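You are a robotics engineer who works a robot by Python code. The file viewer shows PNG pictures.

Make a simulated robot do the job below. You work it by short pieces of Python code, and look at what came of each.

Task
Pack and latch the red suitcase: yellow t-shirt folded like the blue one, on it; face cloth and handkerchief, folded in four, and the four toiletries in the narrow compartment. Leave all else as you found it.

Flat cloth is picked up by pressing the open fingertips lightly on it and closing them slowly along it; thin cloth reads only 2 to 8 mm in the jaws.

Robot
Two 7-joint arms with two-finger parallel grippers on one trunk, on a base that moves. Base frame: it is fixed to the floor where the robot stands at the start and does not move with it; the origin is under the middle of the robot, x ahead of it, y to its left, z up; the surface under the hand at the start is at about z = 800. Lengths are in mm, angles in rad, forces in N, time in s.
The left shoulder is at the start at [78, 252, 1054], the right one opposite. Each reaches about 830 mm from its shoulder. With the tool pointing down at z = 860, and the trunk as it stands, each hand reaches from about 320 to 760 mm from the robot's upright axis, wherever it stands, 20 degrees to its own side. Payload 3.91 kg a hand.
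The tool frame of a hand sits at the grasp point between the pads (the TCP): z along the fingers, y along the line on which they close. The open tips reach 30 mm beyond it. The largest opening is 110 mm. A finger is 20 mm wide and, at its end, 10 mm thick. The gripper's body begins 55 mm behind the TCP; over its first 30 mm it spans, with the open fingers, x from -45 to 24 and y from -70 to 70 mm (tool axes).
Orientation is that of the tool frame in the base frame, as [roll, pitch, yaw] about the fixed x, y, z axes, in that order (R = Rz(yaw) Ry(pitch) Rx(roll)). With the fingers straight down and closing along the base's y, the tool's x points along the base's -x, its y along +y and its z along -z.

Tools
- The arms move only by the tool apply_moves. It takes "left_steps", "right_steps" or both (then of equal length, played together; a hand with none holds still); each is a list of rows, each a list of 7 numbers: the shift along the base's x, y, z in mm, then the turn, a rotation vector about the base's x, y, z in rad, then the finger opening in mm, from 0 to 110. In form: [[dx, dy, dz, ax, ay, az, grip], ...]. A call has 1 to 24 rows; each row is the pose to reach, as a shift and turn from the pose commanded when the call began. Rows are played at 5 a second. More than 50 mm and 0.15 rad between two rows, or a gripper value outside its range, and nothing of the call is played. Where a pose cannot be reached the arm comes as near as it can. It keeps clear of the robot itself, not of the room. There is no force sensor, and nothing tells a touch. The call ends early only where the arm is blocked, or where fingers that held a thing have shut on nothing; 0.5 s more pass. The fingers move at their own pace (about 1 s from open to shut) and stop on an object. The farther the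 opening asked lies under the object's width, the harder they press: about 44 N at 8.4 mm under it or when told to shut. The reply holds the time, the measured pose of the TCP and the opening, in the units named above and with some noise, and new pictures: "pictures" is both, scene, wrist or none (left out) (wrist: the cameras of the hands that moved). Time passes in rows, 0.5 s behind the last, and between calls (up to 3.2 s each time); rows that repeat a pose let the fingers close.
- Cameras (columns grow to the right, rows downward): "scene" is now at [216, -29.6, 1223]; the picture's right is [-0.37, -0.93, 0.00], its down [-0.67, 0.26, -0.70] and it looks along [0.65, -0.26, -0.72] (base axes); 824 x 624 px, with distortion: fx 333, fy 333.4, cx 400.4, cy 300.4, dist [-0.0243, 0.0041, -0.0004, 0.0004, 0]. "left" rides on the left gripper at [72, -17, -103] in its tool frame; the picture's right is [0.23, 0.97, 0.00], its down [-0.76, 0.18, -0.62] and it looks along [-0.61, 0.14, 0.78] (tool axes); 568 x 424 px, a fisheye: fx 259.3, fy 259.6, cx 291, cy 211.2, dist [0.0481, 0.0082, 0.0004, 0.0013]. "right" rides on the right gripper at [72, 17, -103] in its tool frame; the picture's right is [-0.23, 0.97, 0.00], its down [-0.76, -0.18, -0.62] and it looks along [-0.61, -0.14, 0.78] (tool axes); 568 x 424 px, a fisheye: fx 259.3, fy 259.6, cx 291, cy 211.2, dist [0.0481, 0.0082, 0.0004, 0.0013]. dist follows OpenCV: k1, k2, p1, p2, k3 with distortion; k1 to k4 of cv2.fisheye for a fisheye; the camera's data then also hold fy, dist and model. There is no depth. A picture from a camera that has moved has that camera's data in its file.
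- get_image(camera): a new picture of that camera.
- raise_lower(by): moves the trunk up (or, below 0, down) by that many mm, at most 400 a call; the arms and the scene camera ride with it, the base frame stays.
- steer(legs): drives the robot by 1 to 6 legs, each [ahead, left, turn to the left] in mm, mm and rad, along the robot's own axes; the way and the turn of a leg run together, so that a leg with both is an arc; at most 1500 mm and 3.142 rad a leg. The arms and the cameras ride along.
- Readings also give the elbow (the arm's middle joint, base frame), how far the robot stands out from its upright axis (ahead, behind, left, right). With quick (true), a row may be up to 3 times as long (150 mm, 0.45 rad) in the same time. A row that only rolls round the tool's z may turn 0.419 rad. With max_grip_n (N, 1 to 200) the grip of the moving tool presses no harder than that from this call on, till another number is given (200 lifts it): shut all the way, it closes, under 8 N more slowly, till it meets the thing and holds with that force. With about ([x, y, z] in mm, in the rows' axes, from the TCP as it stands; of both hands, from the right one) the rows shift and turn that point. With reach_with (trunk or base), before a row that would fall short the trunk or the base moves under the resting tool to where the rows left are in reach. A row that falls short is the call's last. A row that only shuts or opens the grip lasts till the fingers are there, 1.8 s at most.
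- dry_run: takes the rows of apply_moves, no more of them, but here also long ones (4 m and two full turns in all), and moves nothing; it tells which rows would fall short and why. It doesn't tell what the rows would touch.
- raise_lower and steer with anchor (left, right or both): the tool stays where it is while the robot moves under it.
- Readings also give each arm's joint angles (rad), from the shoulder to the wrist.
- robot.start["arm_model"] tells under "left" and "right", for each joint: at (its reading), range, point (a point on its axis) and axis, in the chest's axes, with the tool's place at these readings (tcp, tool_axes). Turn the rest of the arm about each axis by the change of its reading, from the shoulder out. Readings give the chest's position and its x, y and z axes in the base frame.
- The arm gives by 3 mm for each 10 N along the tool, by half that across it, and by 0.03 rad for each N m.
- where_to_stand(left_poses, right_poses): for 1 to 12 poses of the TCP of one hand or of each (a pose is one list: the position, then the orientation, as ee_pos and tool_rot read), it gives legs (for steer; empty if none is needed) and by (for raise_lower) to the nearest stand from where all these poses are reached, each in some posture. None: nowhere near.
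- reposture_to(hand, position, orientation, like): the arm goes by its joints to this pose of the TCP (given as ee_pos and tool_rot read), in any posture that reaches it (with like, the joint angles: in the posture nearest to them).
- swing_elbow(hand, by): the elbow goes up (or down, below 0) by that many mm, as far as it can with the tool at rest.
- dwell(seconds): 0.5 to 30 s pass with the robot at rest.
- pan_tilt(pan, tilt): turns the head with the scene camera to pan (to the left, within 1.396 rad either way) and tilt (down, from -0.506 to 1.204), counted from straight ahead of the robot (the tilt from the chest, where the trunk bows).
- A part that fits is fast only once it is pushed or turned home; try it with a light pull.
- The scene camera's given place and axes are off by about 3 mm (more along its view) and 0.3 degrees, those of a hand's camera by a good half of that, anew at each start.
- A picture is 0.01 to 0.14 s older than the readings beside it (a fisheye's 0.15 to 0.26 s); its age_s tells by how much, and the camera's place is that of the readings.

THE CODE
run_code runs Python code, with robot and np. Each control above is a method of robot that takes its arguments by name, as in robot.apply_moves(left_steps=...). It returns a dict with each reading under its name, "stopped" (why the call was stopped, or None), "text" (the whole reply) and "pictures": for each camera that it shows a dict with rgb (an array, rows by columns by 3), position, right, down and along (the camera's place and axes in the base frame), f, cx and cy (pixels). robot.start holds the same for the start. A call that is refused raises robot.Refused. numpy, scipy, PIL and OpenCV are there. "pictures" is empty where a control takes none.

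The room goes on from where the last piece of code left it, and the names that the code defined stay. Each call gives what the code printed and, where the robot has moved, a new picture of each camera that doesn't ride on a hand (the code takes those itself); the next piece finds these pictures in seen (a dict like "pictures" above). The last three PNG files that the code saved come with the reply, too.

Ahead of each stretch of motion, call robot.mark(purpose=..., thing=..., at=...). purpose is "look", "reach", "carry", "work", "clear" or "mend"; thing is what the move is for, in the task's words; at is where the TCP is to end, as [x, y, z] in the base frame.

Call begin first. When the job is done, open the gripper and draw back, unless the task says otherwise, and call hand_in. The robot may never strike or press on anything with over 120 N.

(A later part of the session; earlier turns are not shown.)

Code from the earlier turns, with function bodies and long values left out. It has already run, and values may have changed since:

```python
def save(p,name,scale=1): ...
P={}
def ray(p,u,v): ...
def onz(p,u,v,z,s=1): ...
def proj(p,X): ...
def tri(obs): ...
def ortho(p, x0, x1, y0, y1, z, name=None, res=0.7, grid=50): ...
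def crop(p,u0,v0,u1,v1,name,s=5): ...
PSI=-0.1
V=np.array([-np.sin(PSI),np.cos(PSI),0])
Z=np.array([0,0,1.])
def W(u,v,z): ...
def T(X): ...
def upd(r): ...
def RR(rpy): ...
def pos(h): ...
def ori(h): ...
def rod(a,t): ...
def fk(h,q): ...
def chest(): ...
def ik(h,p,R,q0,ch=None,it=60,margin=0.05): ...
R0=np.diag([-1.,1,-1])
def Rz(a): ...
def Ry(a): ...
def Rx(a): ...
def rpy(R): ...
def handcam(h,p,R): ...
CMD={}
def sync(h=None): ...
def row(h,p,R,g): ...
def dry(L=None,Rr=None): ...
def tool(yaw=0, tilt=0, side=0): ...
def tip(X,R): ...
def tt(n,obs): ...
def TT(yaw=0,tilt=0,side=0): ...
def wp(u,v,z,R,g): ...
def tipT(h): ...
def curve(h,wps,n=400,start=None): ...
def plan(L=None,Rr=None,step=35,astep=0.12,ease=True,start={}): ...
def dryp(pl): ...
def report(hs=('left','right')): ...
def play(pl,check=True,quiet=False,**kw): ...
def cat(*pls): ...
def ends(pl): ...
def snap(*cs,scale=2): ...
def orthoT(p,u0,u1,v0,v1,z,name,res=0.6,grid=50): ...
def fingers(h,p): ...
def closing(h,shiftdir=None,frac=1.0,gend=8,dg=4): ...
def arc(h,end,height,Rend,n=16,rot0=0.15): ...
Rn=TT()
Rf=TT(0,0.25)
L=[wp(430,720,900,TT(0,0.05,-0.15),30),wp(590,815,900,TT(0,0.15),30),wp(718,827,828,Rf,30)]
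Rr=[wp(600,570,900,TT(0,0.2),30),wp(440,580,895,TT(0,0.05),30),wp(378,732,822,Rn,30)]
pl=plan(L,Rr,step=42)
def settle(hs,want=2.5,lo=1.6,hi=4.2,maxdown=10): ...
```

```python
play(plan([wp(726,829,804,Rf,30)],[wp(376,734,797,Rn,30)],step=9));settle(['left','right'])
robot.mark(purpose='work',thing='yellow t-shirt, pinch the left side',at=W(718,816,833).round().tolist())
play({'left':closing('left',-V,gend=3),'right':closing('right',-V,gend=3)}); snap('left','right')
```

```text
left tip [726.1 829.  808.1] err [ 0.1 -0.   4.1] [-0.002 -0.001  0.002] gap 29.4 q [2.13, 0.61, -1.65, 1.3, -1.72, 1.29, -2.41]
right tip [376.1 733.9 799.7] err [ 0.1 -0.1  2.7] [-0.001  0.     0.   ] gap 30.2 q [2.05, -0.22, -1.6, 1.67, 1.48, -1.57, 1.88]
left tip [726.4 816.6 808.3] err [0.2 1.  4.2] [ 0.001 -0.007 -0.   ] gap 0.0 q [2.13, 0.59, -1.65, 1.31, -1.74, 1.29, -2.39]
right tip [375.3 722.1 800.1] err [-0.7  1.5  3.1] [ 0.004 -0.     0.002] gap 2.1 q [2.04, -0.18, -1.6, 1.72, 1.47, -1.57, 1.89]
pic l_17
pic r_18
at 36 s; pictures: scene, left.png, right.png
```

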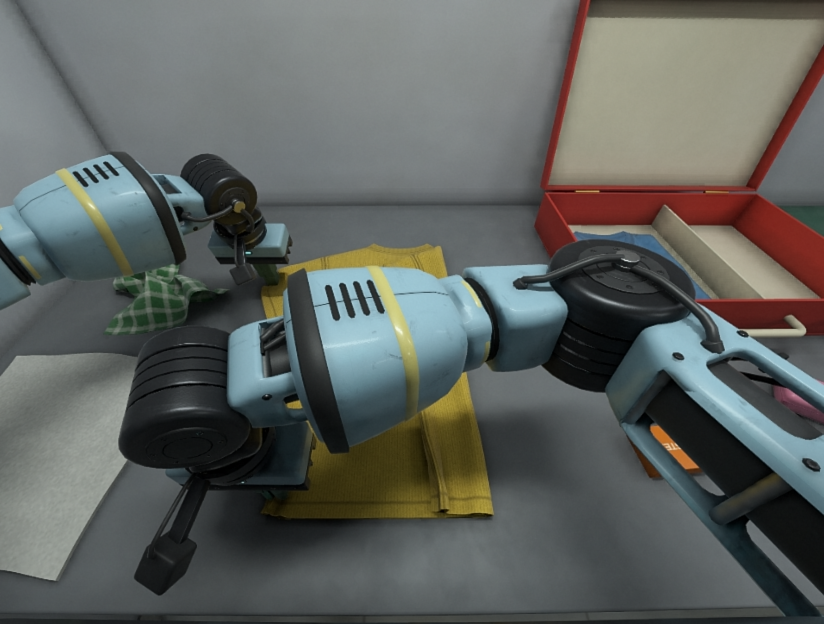

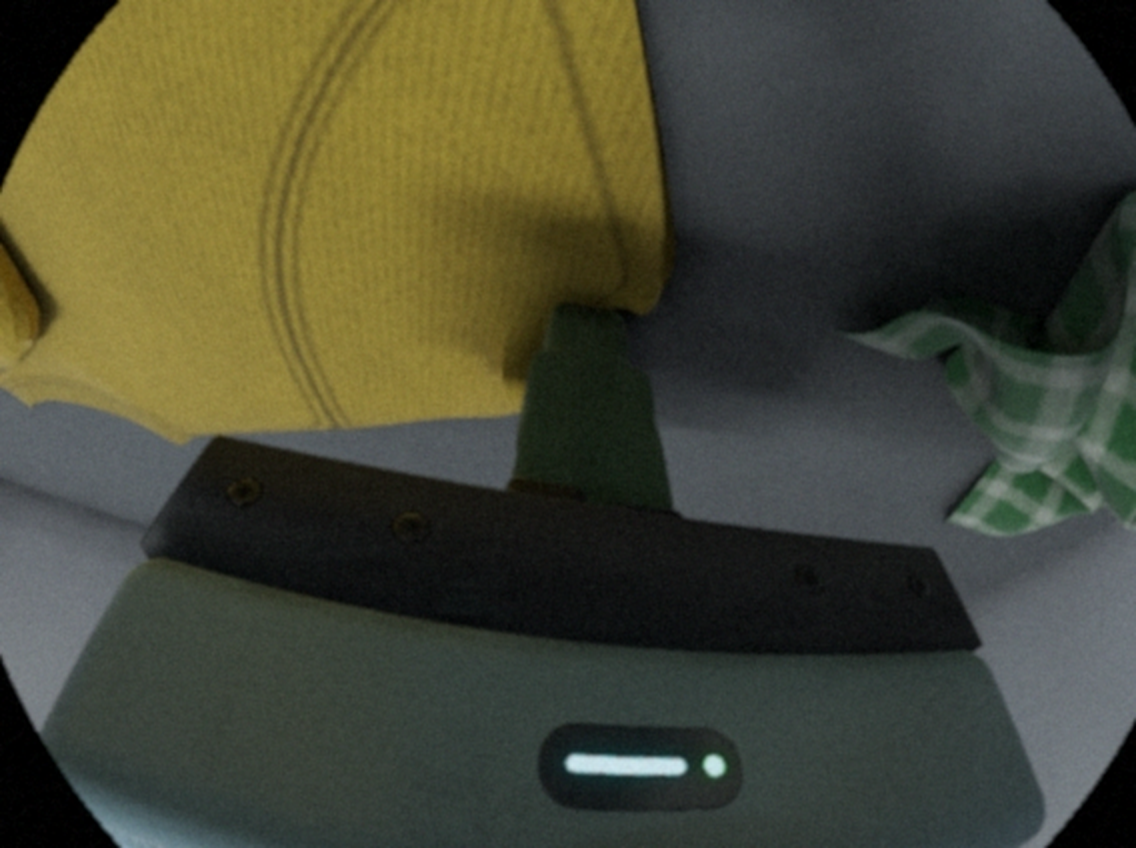

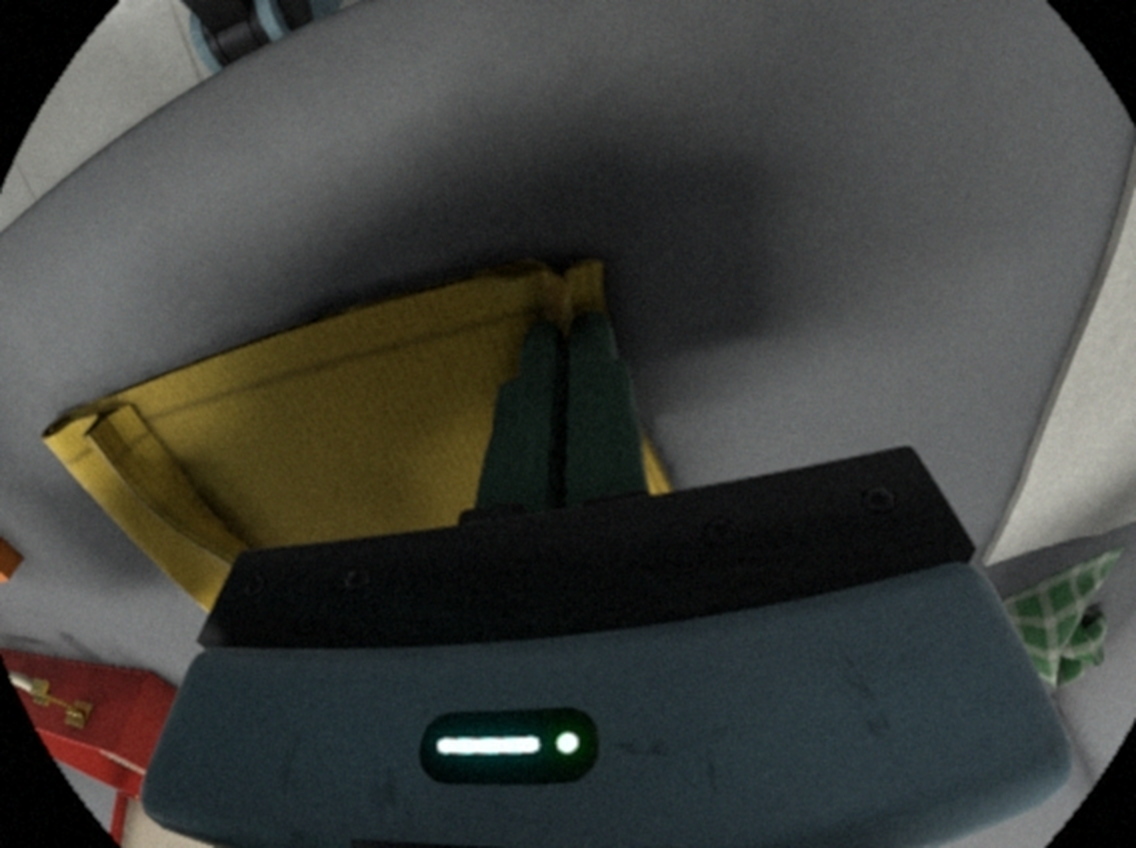

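```python
crop(P['l'],220,110,400,260,'c1.png',6)
robot.mark(purpose='mend',thing='yellow t-shirt, left sleeve',at=W(705,812,853).round().tolist())
play({'left':[wp(726,816,811,Rf,0),wp(722,815,820,Rf,14),wp(714,812,825,Rf,40)]});snap('left')
```

```text
left tip [713.9 812.9 825.2] err [-0.2  0.8  0.2] [ 0.005 -0.003 -0.002] gap 40.3 q [2.15, 0.62, -1.64, 1.38, -1.73, 1.33, -2.35]
pic l_19
at 37 s; pictures: scene, c1.png, left.png
```

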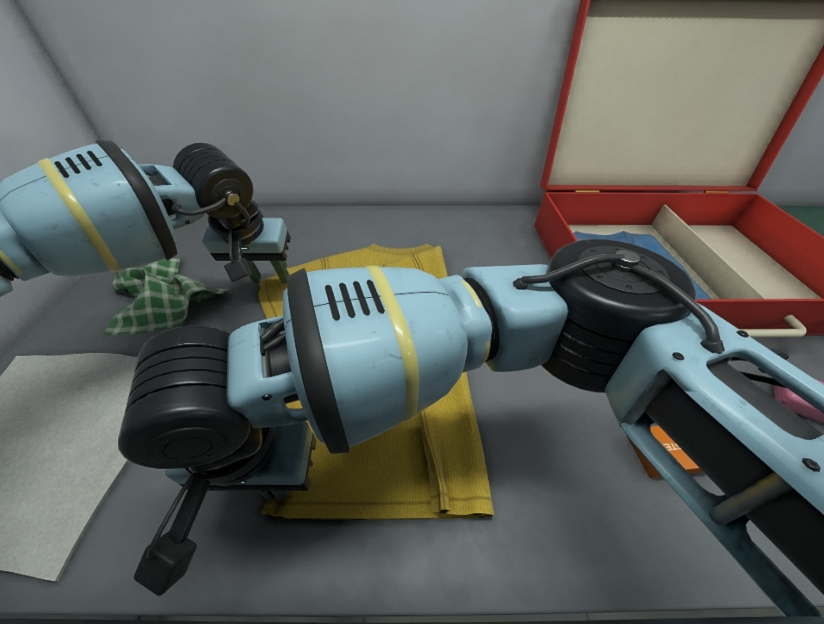

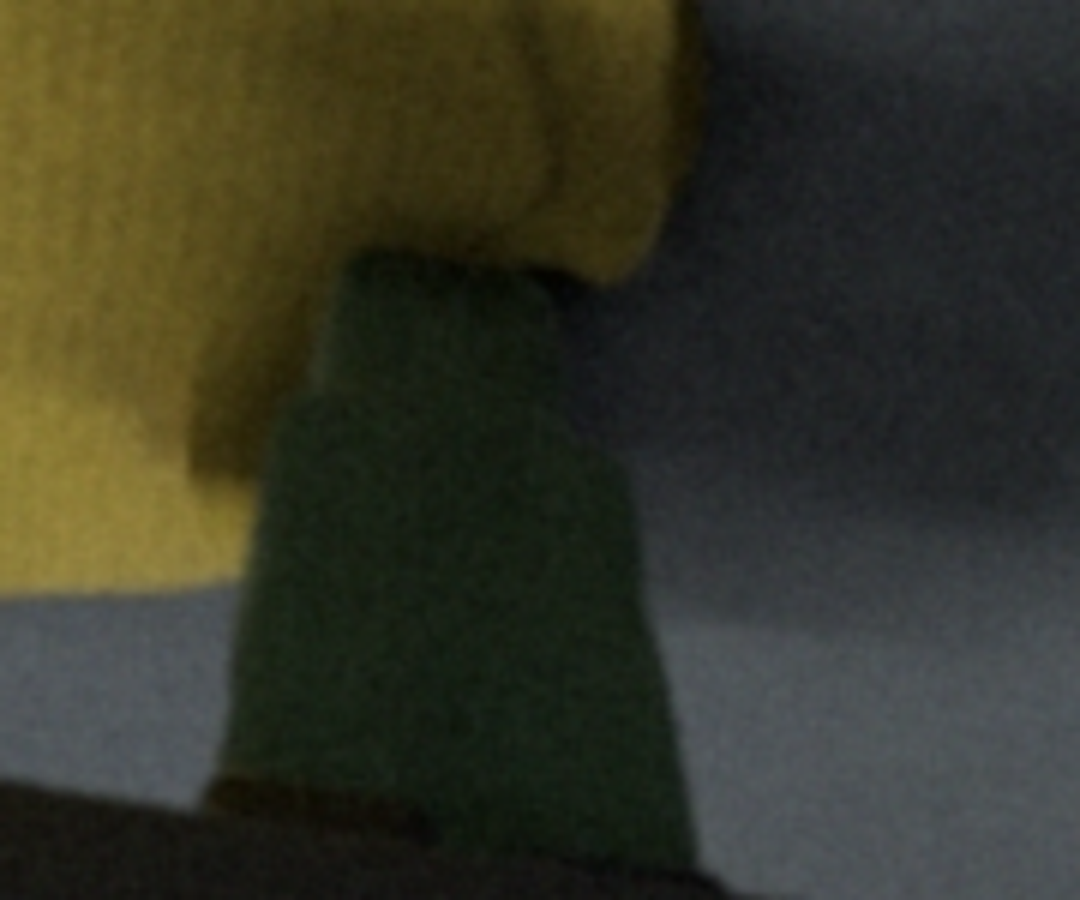

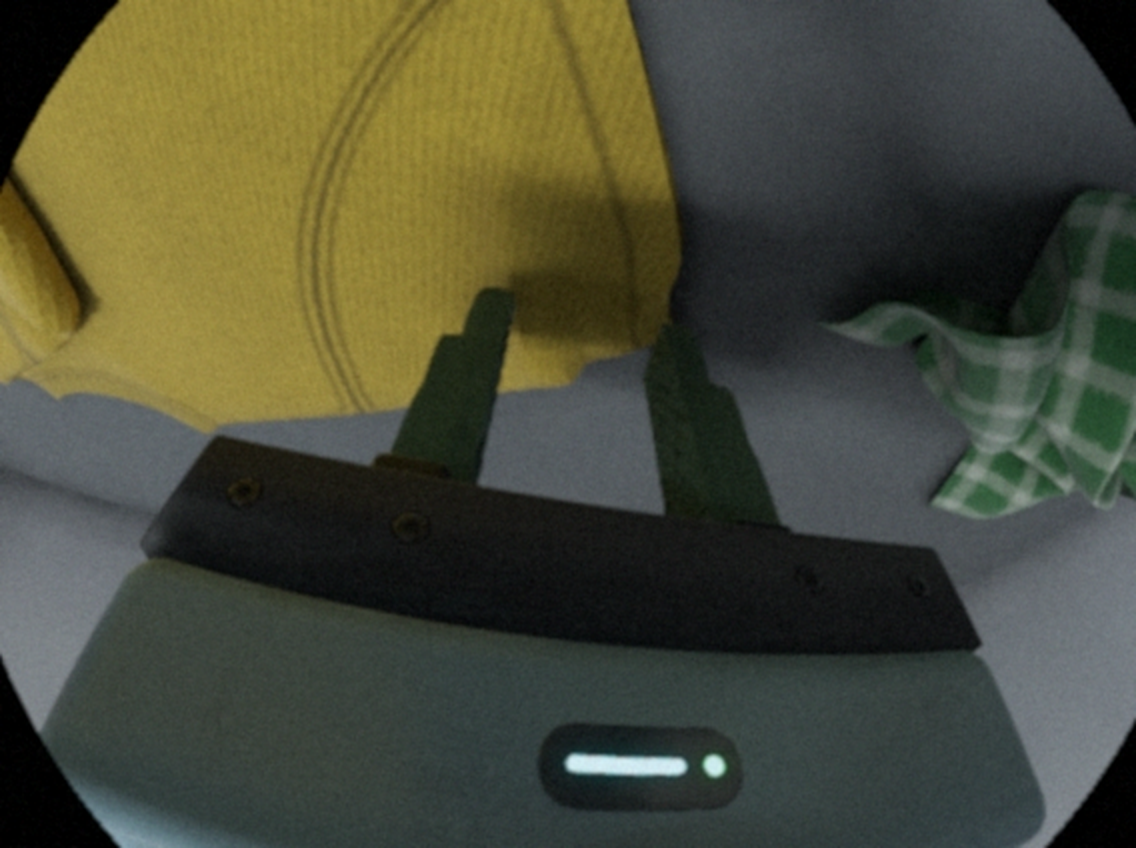

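```python
for q in[(680,250),(660,140),(672,300),(650,348),(585,362),(570,385),(400,408),(205,428),(305,250)]: print(q,T(onz(P['l'],*q,806,2)))
orthoT(P['l'],620,800,720,900,806,'o1.png',0.25,20)
```

```text
(680, 250) [688.4 835.9 806. ]
(660, 140) [657.5 819.7 806. ]
(672, 300) [707.1 840.  806. ]
(650, 348) [729.4 839.9 806. ]
(585, 362) [742.5 819.7 806. ]
(570, 385) [756.2 817.  806. ]
(400, 408) [790.  749.9 806. ]
(205, 428) [840.3 633.7 806. ]
(305, 250) [713.9 720.1 806. ]
at 37 s; pictures: o1.png
```

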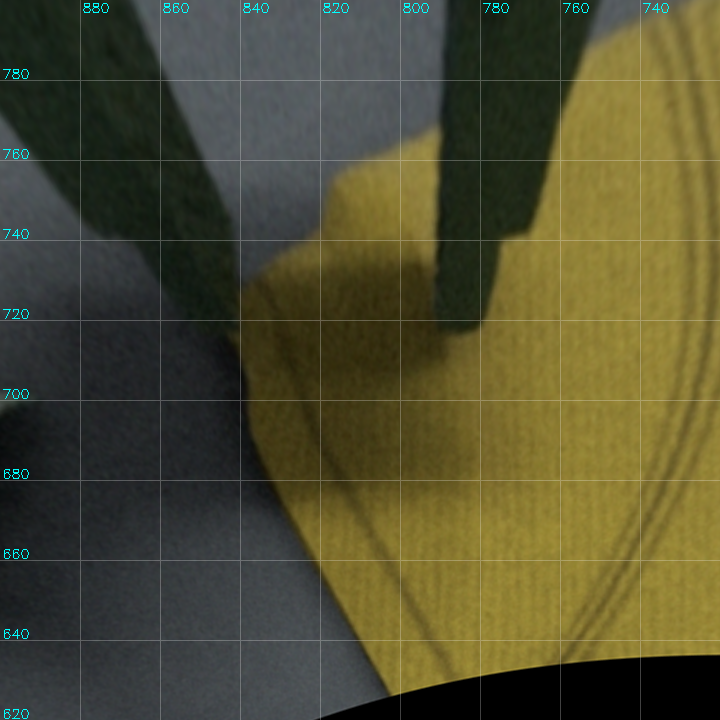

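```python
Rv=TT(0,0.03)
robot.mark(purpose='mend',thing='yellow t-shirt, left sleeve',at=W(708,790,833).round().tolist())
play(plan([wp(708,807,818,Rv,42),wp(708,807,803,Rv,42)],step=9));settle(['left'])
play({'left':closing('left',-V,gend=4)}); snap('left','scene')
```

```text
left tip [707.9 807.3 806.4] err [-0.2  0.3  3.4] [-0.001 -0.003 -0.003] gap 40.3 q [2.12, 0.49, -1.63, 1.12, -1.58, 1.48, -2.51]
left tip [708.1 789.2 806.3] err [0.1 1.1 3.3] [ 0.001 -0.003  0.   ] gap 4.2 q [2.12, 0.45, -1.63, 1.1, -1.58, 1.48, -2.48]
pic l_20
pic s_21
at 45 s; pictures: scene, left.png, scene.png
```

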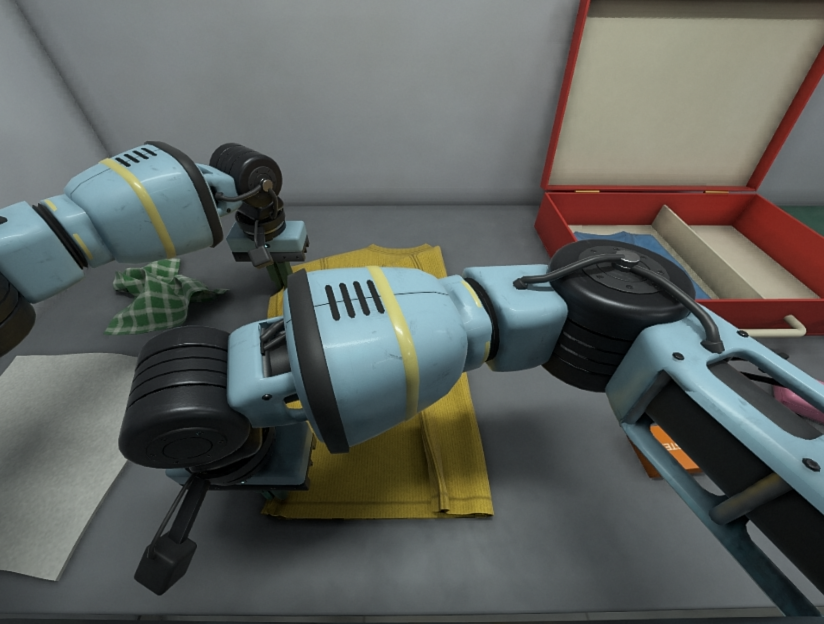

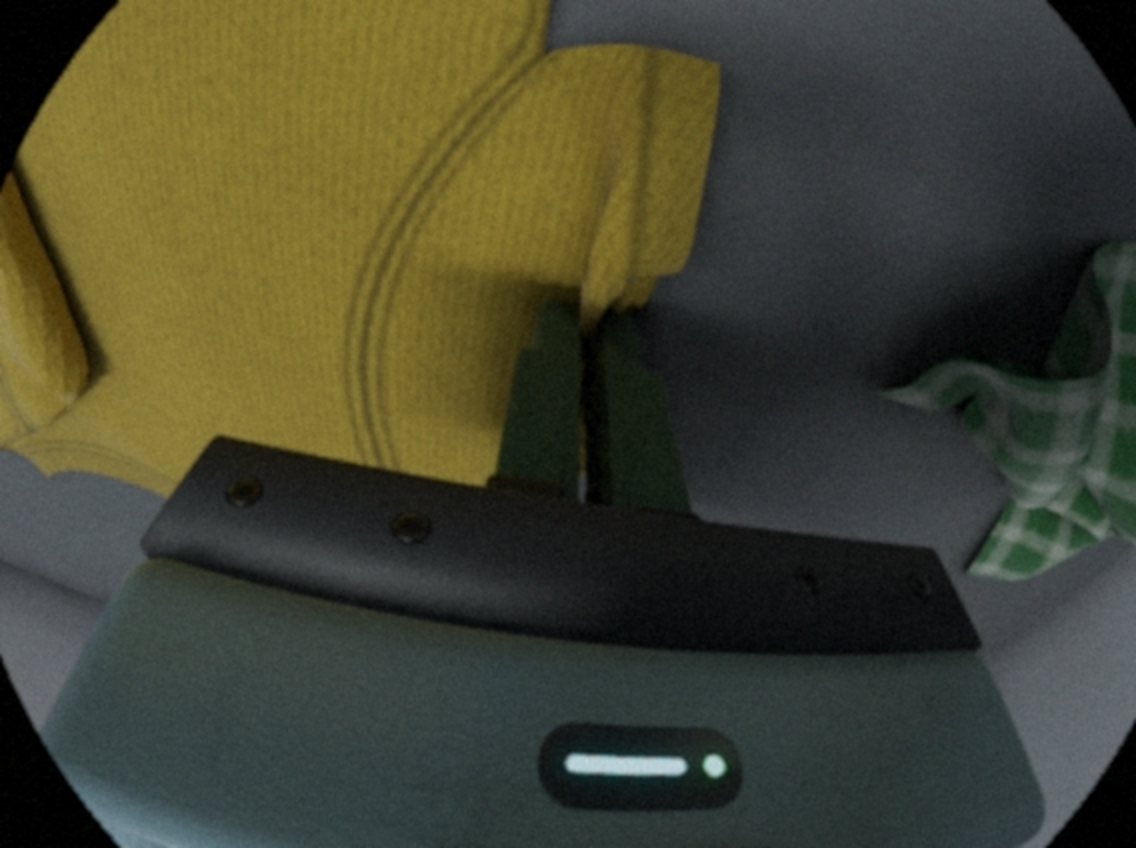

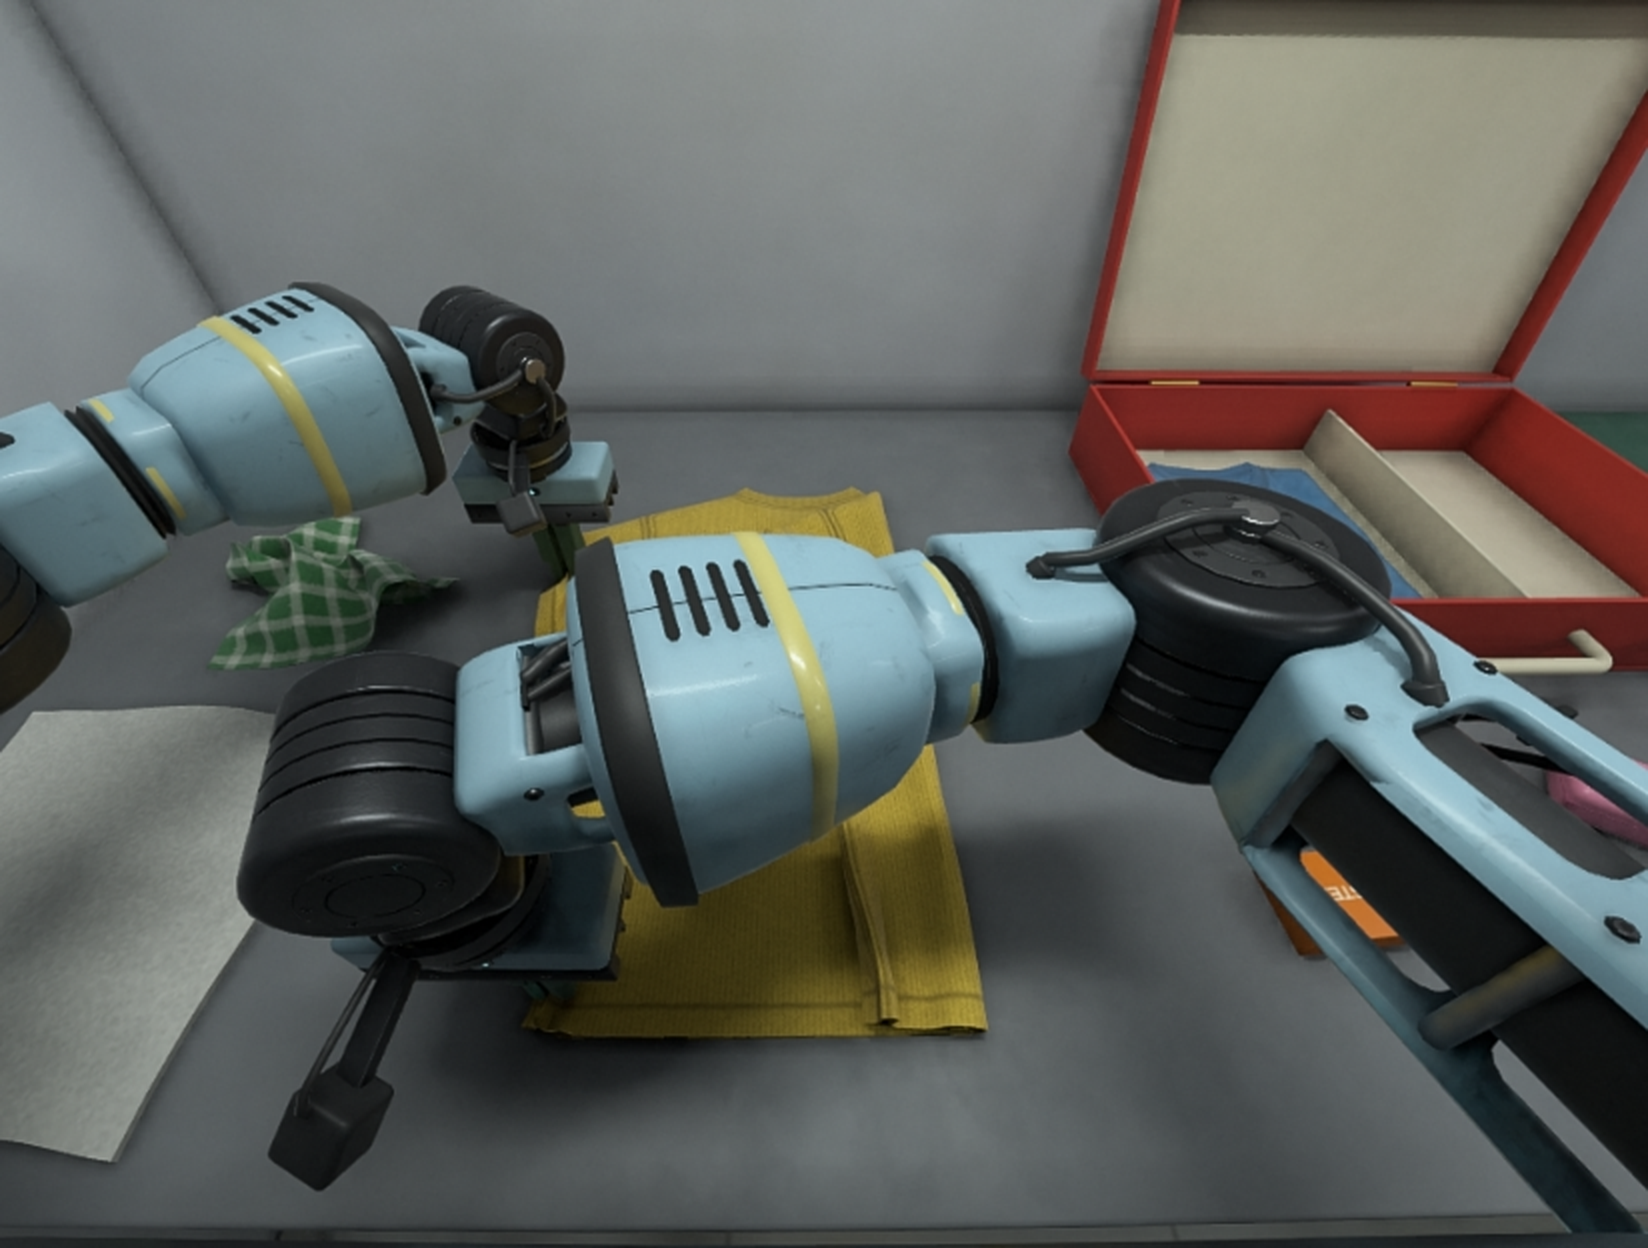

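```python
s=P['s']
for q in[(988,1030),(935,750),(895,555),(880,492),(746,488),(853,487)]: print(q,T(onz(s,*q,806,2)))
for sd,tl in((0.45,0.4),(0.3,0.45),(0.15,0.45)):
    pl={'left':arc('left',(708,561,823),92,TT(0,tl,sd)),'right':arc('right',(376,620,813),42,TT(0,0,0.85))}
    t=dryp(pl);print(sd,t[:200])
    if 'short' not in t: break
robot.mark(purpose='work',thing='yellow t-shirt, fold the left side in',at=pl['left'][-1][0].round().tolist())
if play(pl): snap('scene','left','right')
```

```text
(988, 1030) [351.2 482.7 806. ]
(935, 750) [526.  486.1 806. ]
(895, 555) [736.5 492.7 806. ]
(880, 492) [835.  497.9 806. ]
(746, 488) [843.1 638.1 806. ]
(853, 487) [844.  525.5 806. ]
0.45 every row is in reach
left tip [708.6 561.4 822.8] err [ 0.6  0.4 -0.2] [ 0.    -0.001 -0.001] gap 4.2 q [2.1, -0.26, -1.72, 0.76, -2.07, 1.61, -2.18]
right tip [375.6 619.7 812.9] err [-0.3 -0.3 -0.1] [-0.     0.     0.002] gap 2.1 q [1.65, 0.67, -1.44, 2.38, 1.1, -0.86, 1.66]
pic s_22
pic l_23
pic r_24
at 50 s; pictures: scene, scene.png, left.png, right.png
```

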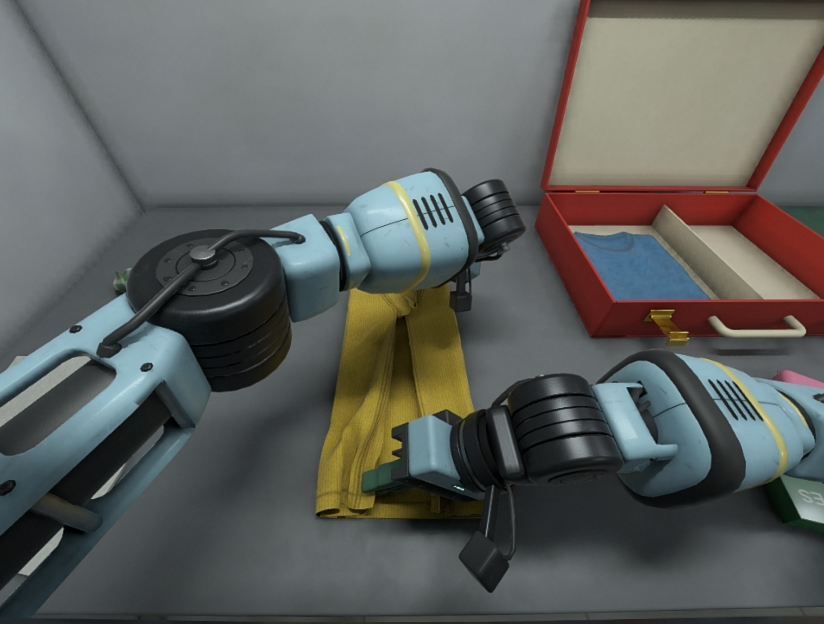

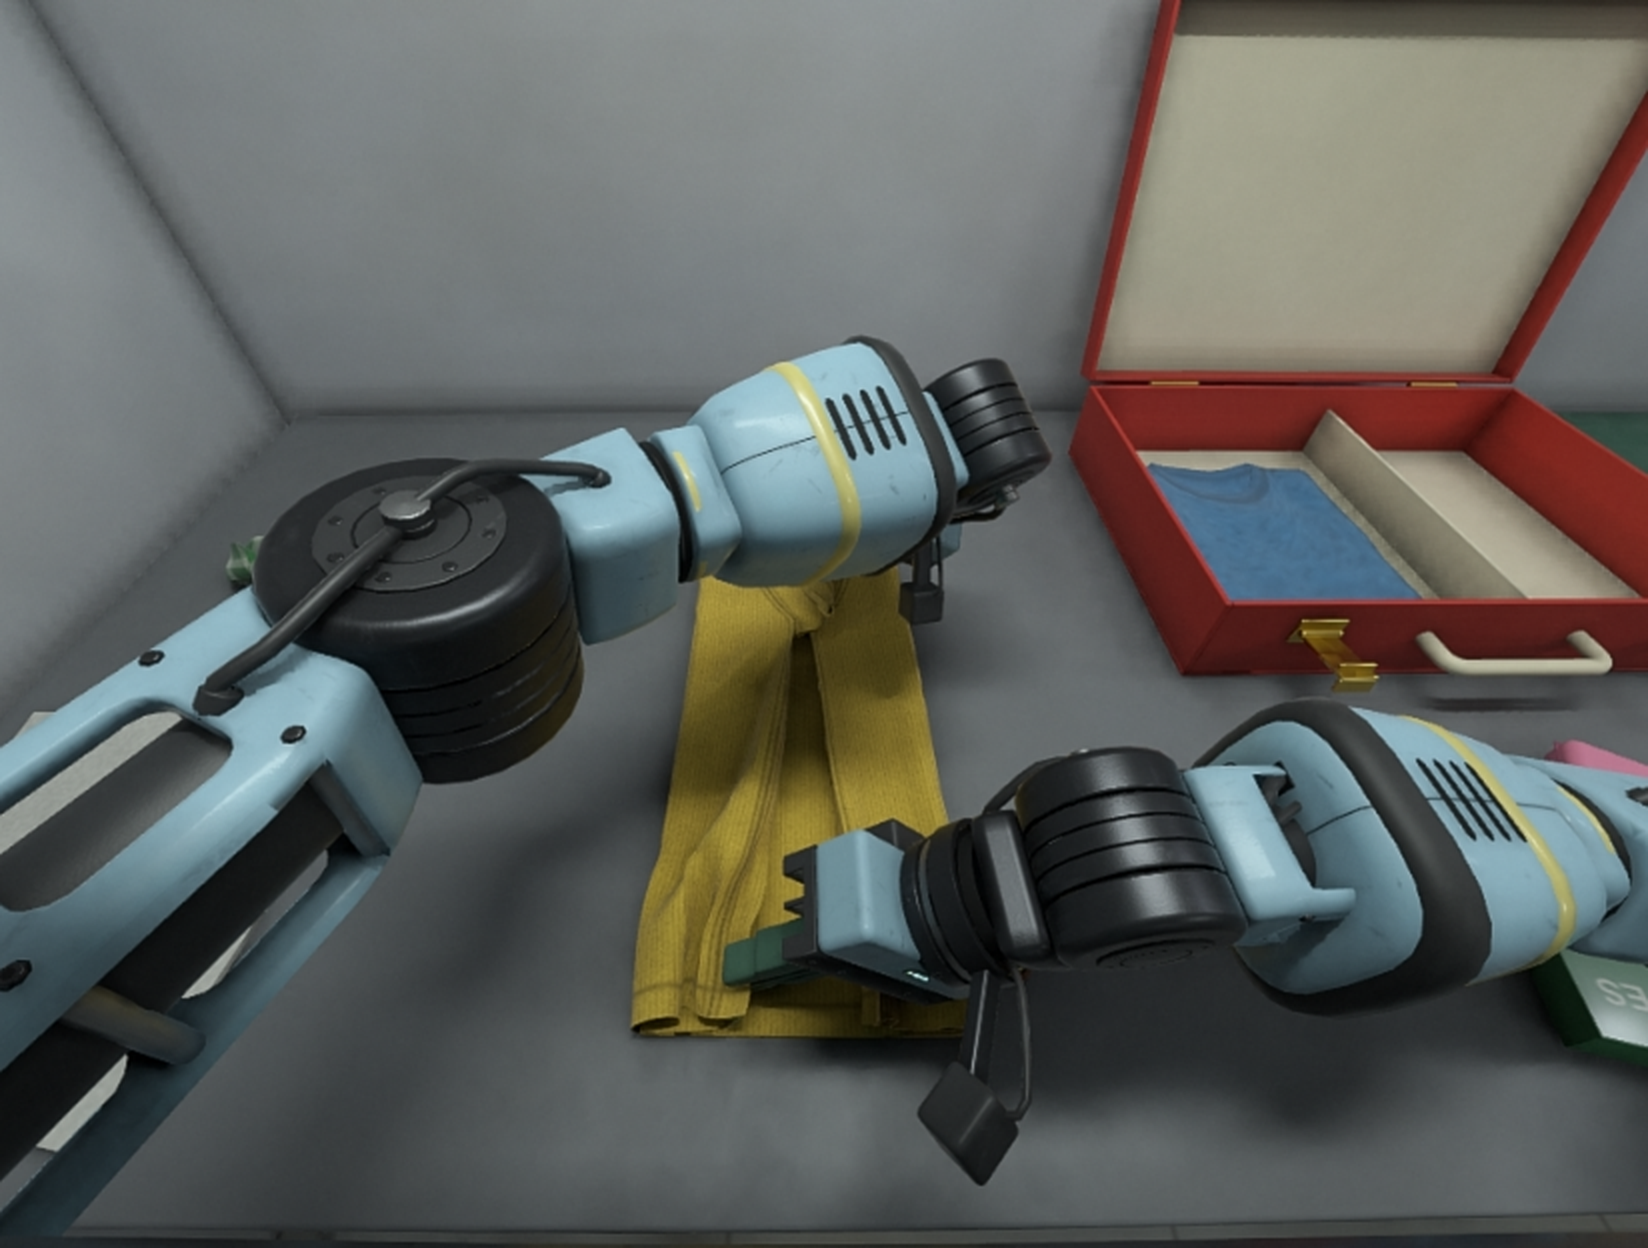

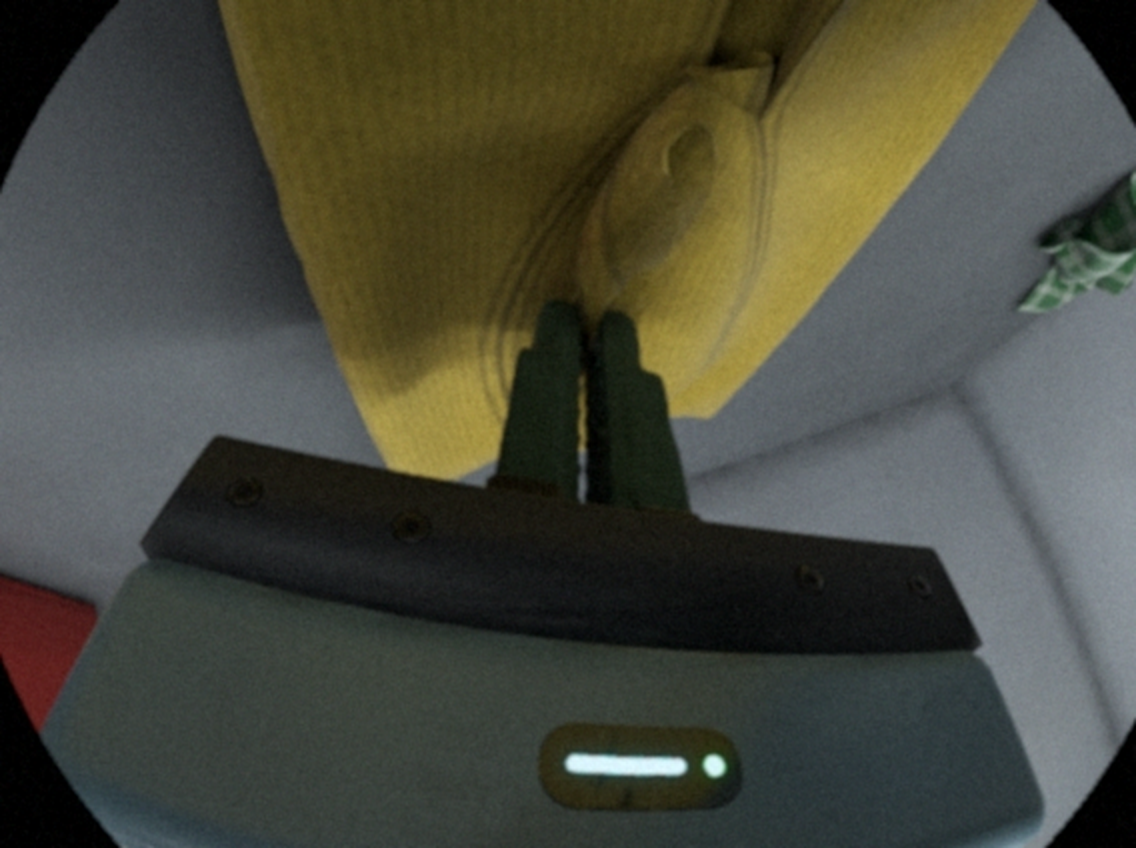

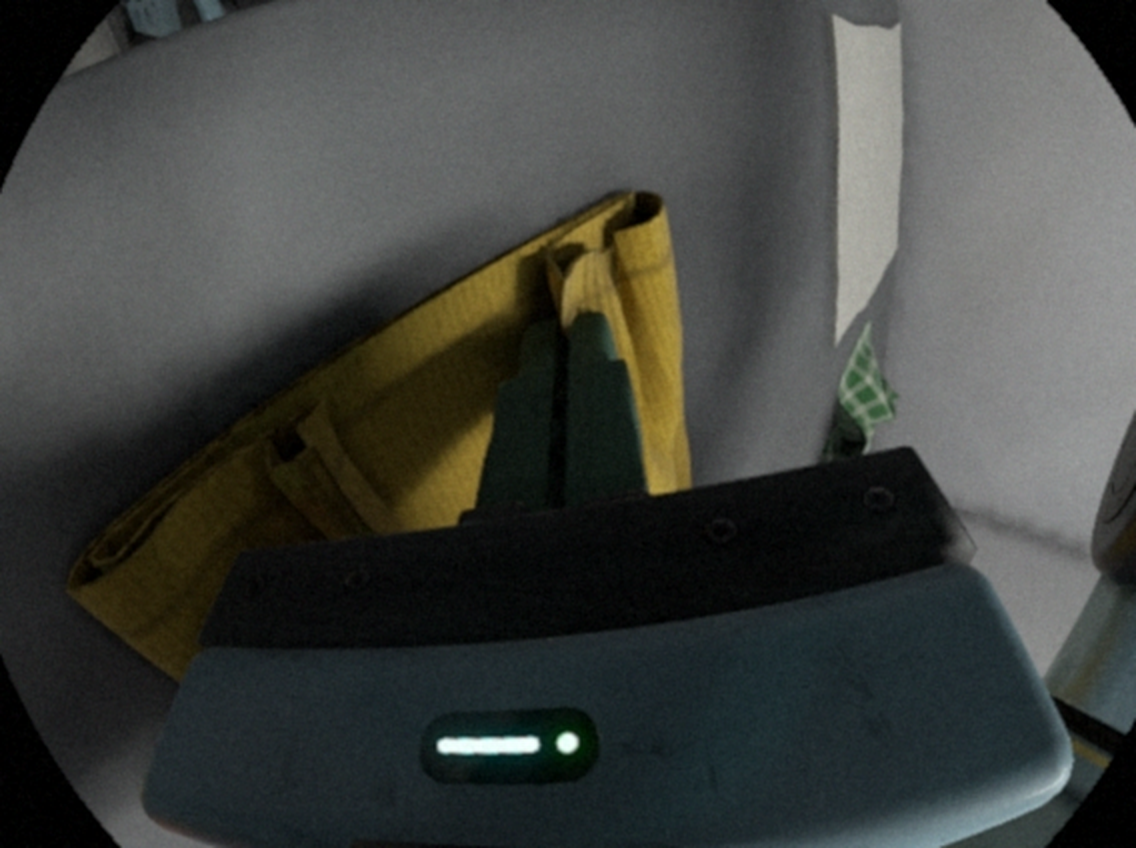

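```python
s=P['s']
for q in[(630,1028),(640,920),(660,850),(680,700),(698,585)]: print(q,T(onz(s,*q,809,2)))
for q in[(1035,0),(880,215),(712,416),(220,0),(290,230),(388,468)]: print(q,T(onz(P['l'],*q,810,2)))
crop(s,300,290,480,530,'c1.png',5)
```

```text
(630, 1028) [353.5 676.6 809. ]
(640, 920) [409.6 679.9 809. ]
(660, 850) [452.7 673.8 809. ]
(680, 700) [570.2 674.8 809. ]
(698, 585) [695.4 673.5 809. ]
(1035, 0) [583.  674.8 810. ]
(880, 215) [673.4 678.3 810. ]
(712, 416) [832.1 678.5 810. ]
(220, 0) [616.  487.5 810. ]
(290, 230) [664.5 490.1 810. ]
(388, 468) [796.6 496.9 810. ]
at 50 s; pictures: c1.png
```

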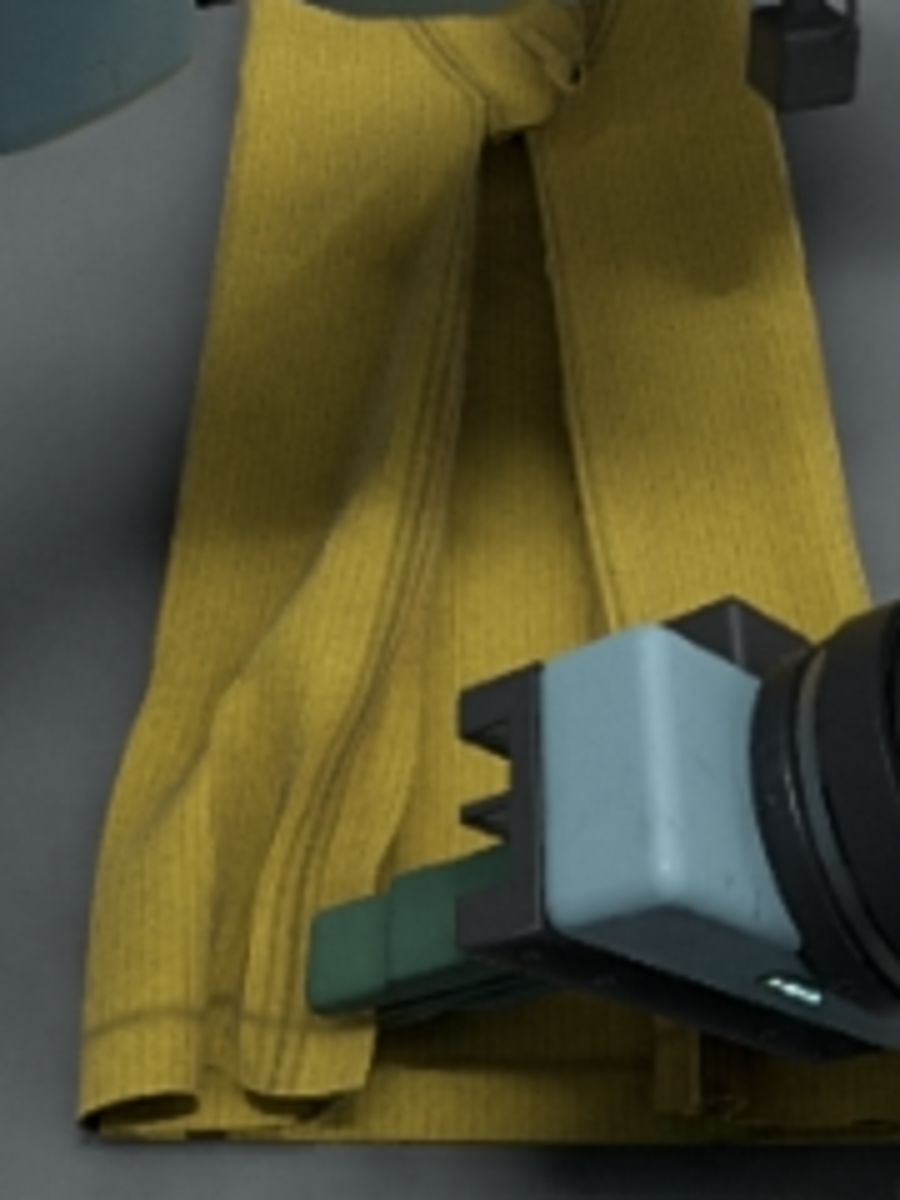

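```python
RLe=CMD['left'][1];RRe=CMD['right'][1]
Rr=[wp(375,610,815,RRe,0),wp(374,601,816,RRe,0),wp(374,599,818,RRe,12),wp(374,594,821,RRe,20),wp(374,582,824,TT(0,0,0.75),22),wp(376,565,835,TT(0,0,0.62),24),wp(380,545,855,TT(0,0,0.48),30)]
L=[wp(708,561,822,RLe,0),wp(708,560,821,RLe,0),wp(708,559,822,RLe,14),wp(708,553,823,TT(0,0.4,0.4),22),wp(708,538,823,TT(0,0.4,0.3),24),wp(706,522,832,TT(0,0.4,0.18),24),wp(698,520,858,TT(0,0.4,0.08),30)]
robot.mark(purpose='clear',thing='yellow t-shirt',at=L[-1][0].round().tolist())
if play({'left':L,'right':Rr}): snap('scene','left','right')
def TY(yaw,tilt=0,side=0): return Rz(PSI)@Ry(-tilt)@Rx(side)@Rz(yaw)@R0   # yaw first, then lean along table axes
H=np.pi/2
for yl in(H,-H):
  for sep in(66,72,78):
    seq=[(363,803,0.05),(385,803,0.2),(480,1000,0.2),(600,1030,0.2),(820,830,0.55)]
    L=[wp(620,700,900,TY(yl/2),40),wp(420,700,880,TY(yl),40)]+[wp(u,579+sep,z,TY(yl,t),40) for u,z,t in seq]
    Rr=[wp(400,470,880,TY(H/2),40),wp(400,470,880,TY(H),40)]+[wp(u,579-sep,z,TY(H,t),40) for u,z,t in seq]
    print(yl,sep,dry(L,Rr)[:420])
```

```text
left tip [697.9 520.3 858.5] err [-0.1  0.3  0.5] [ 0.001  0.001 -0.002] gap 29.4 q [2.08, -0.11, -1.44, 1.02, -2.08, 1.55, -2.04]
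right tip [380.  545.2 855.5] err [-0.1  0.3  0.6] [-0.004 -0.003 -0.002] gap 30.2 q [1.94, 0.7, -1.38, 2.44, 1.44, -1.25, 1.72]
pic s_25
pic l_26
pic r_27
1.5707963267948966 66 every row is in reach
1.5707963267948966 72 every row is in reach
1.5707963267948966 78 every row is in reach
-1.5707963267948966 66 left hand would fall short: row 2, 5, 6, 7 (row 2: joint 7 at its end (1 is at the shoulder); short by 40.0 mm and 0.175 rad; another posture of the arm reaches the last pose; with reach_with the robot looks for a place from which the rows are in reach)
-1.5707963267948966 72 left hand would fall short: row 2, 5, 6, 7 (row 2: joint 7 at its end (1 is at the shoulder); short by 40.0 mm and 0.175 rad; another posture of the arm reaches the last pose; with reach_with the robot looks for a place from which the rows are in reach)
-1.5707963267948966 78 left hand would fall short: row 2, 5, 6, 7 (row 2: joint 7 at its end (1 is at the shoulder); short by 40.0 mm and 0.175 rad; another posture of the arm reaches the last pose; with reach_with the robot looks for a place from which the rows are in reach)
at 52 s; pictures: scene, scene.png, left.png, right.png
```

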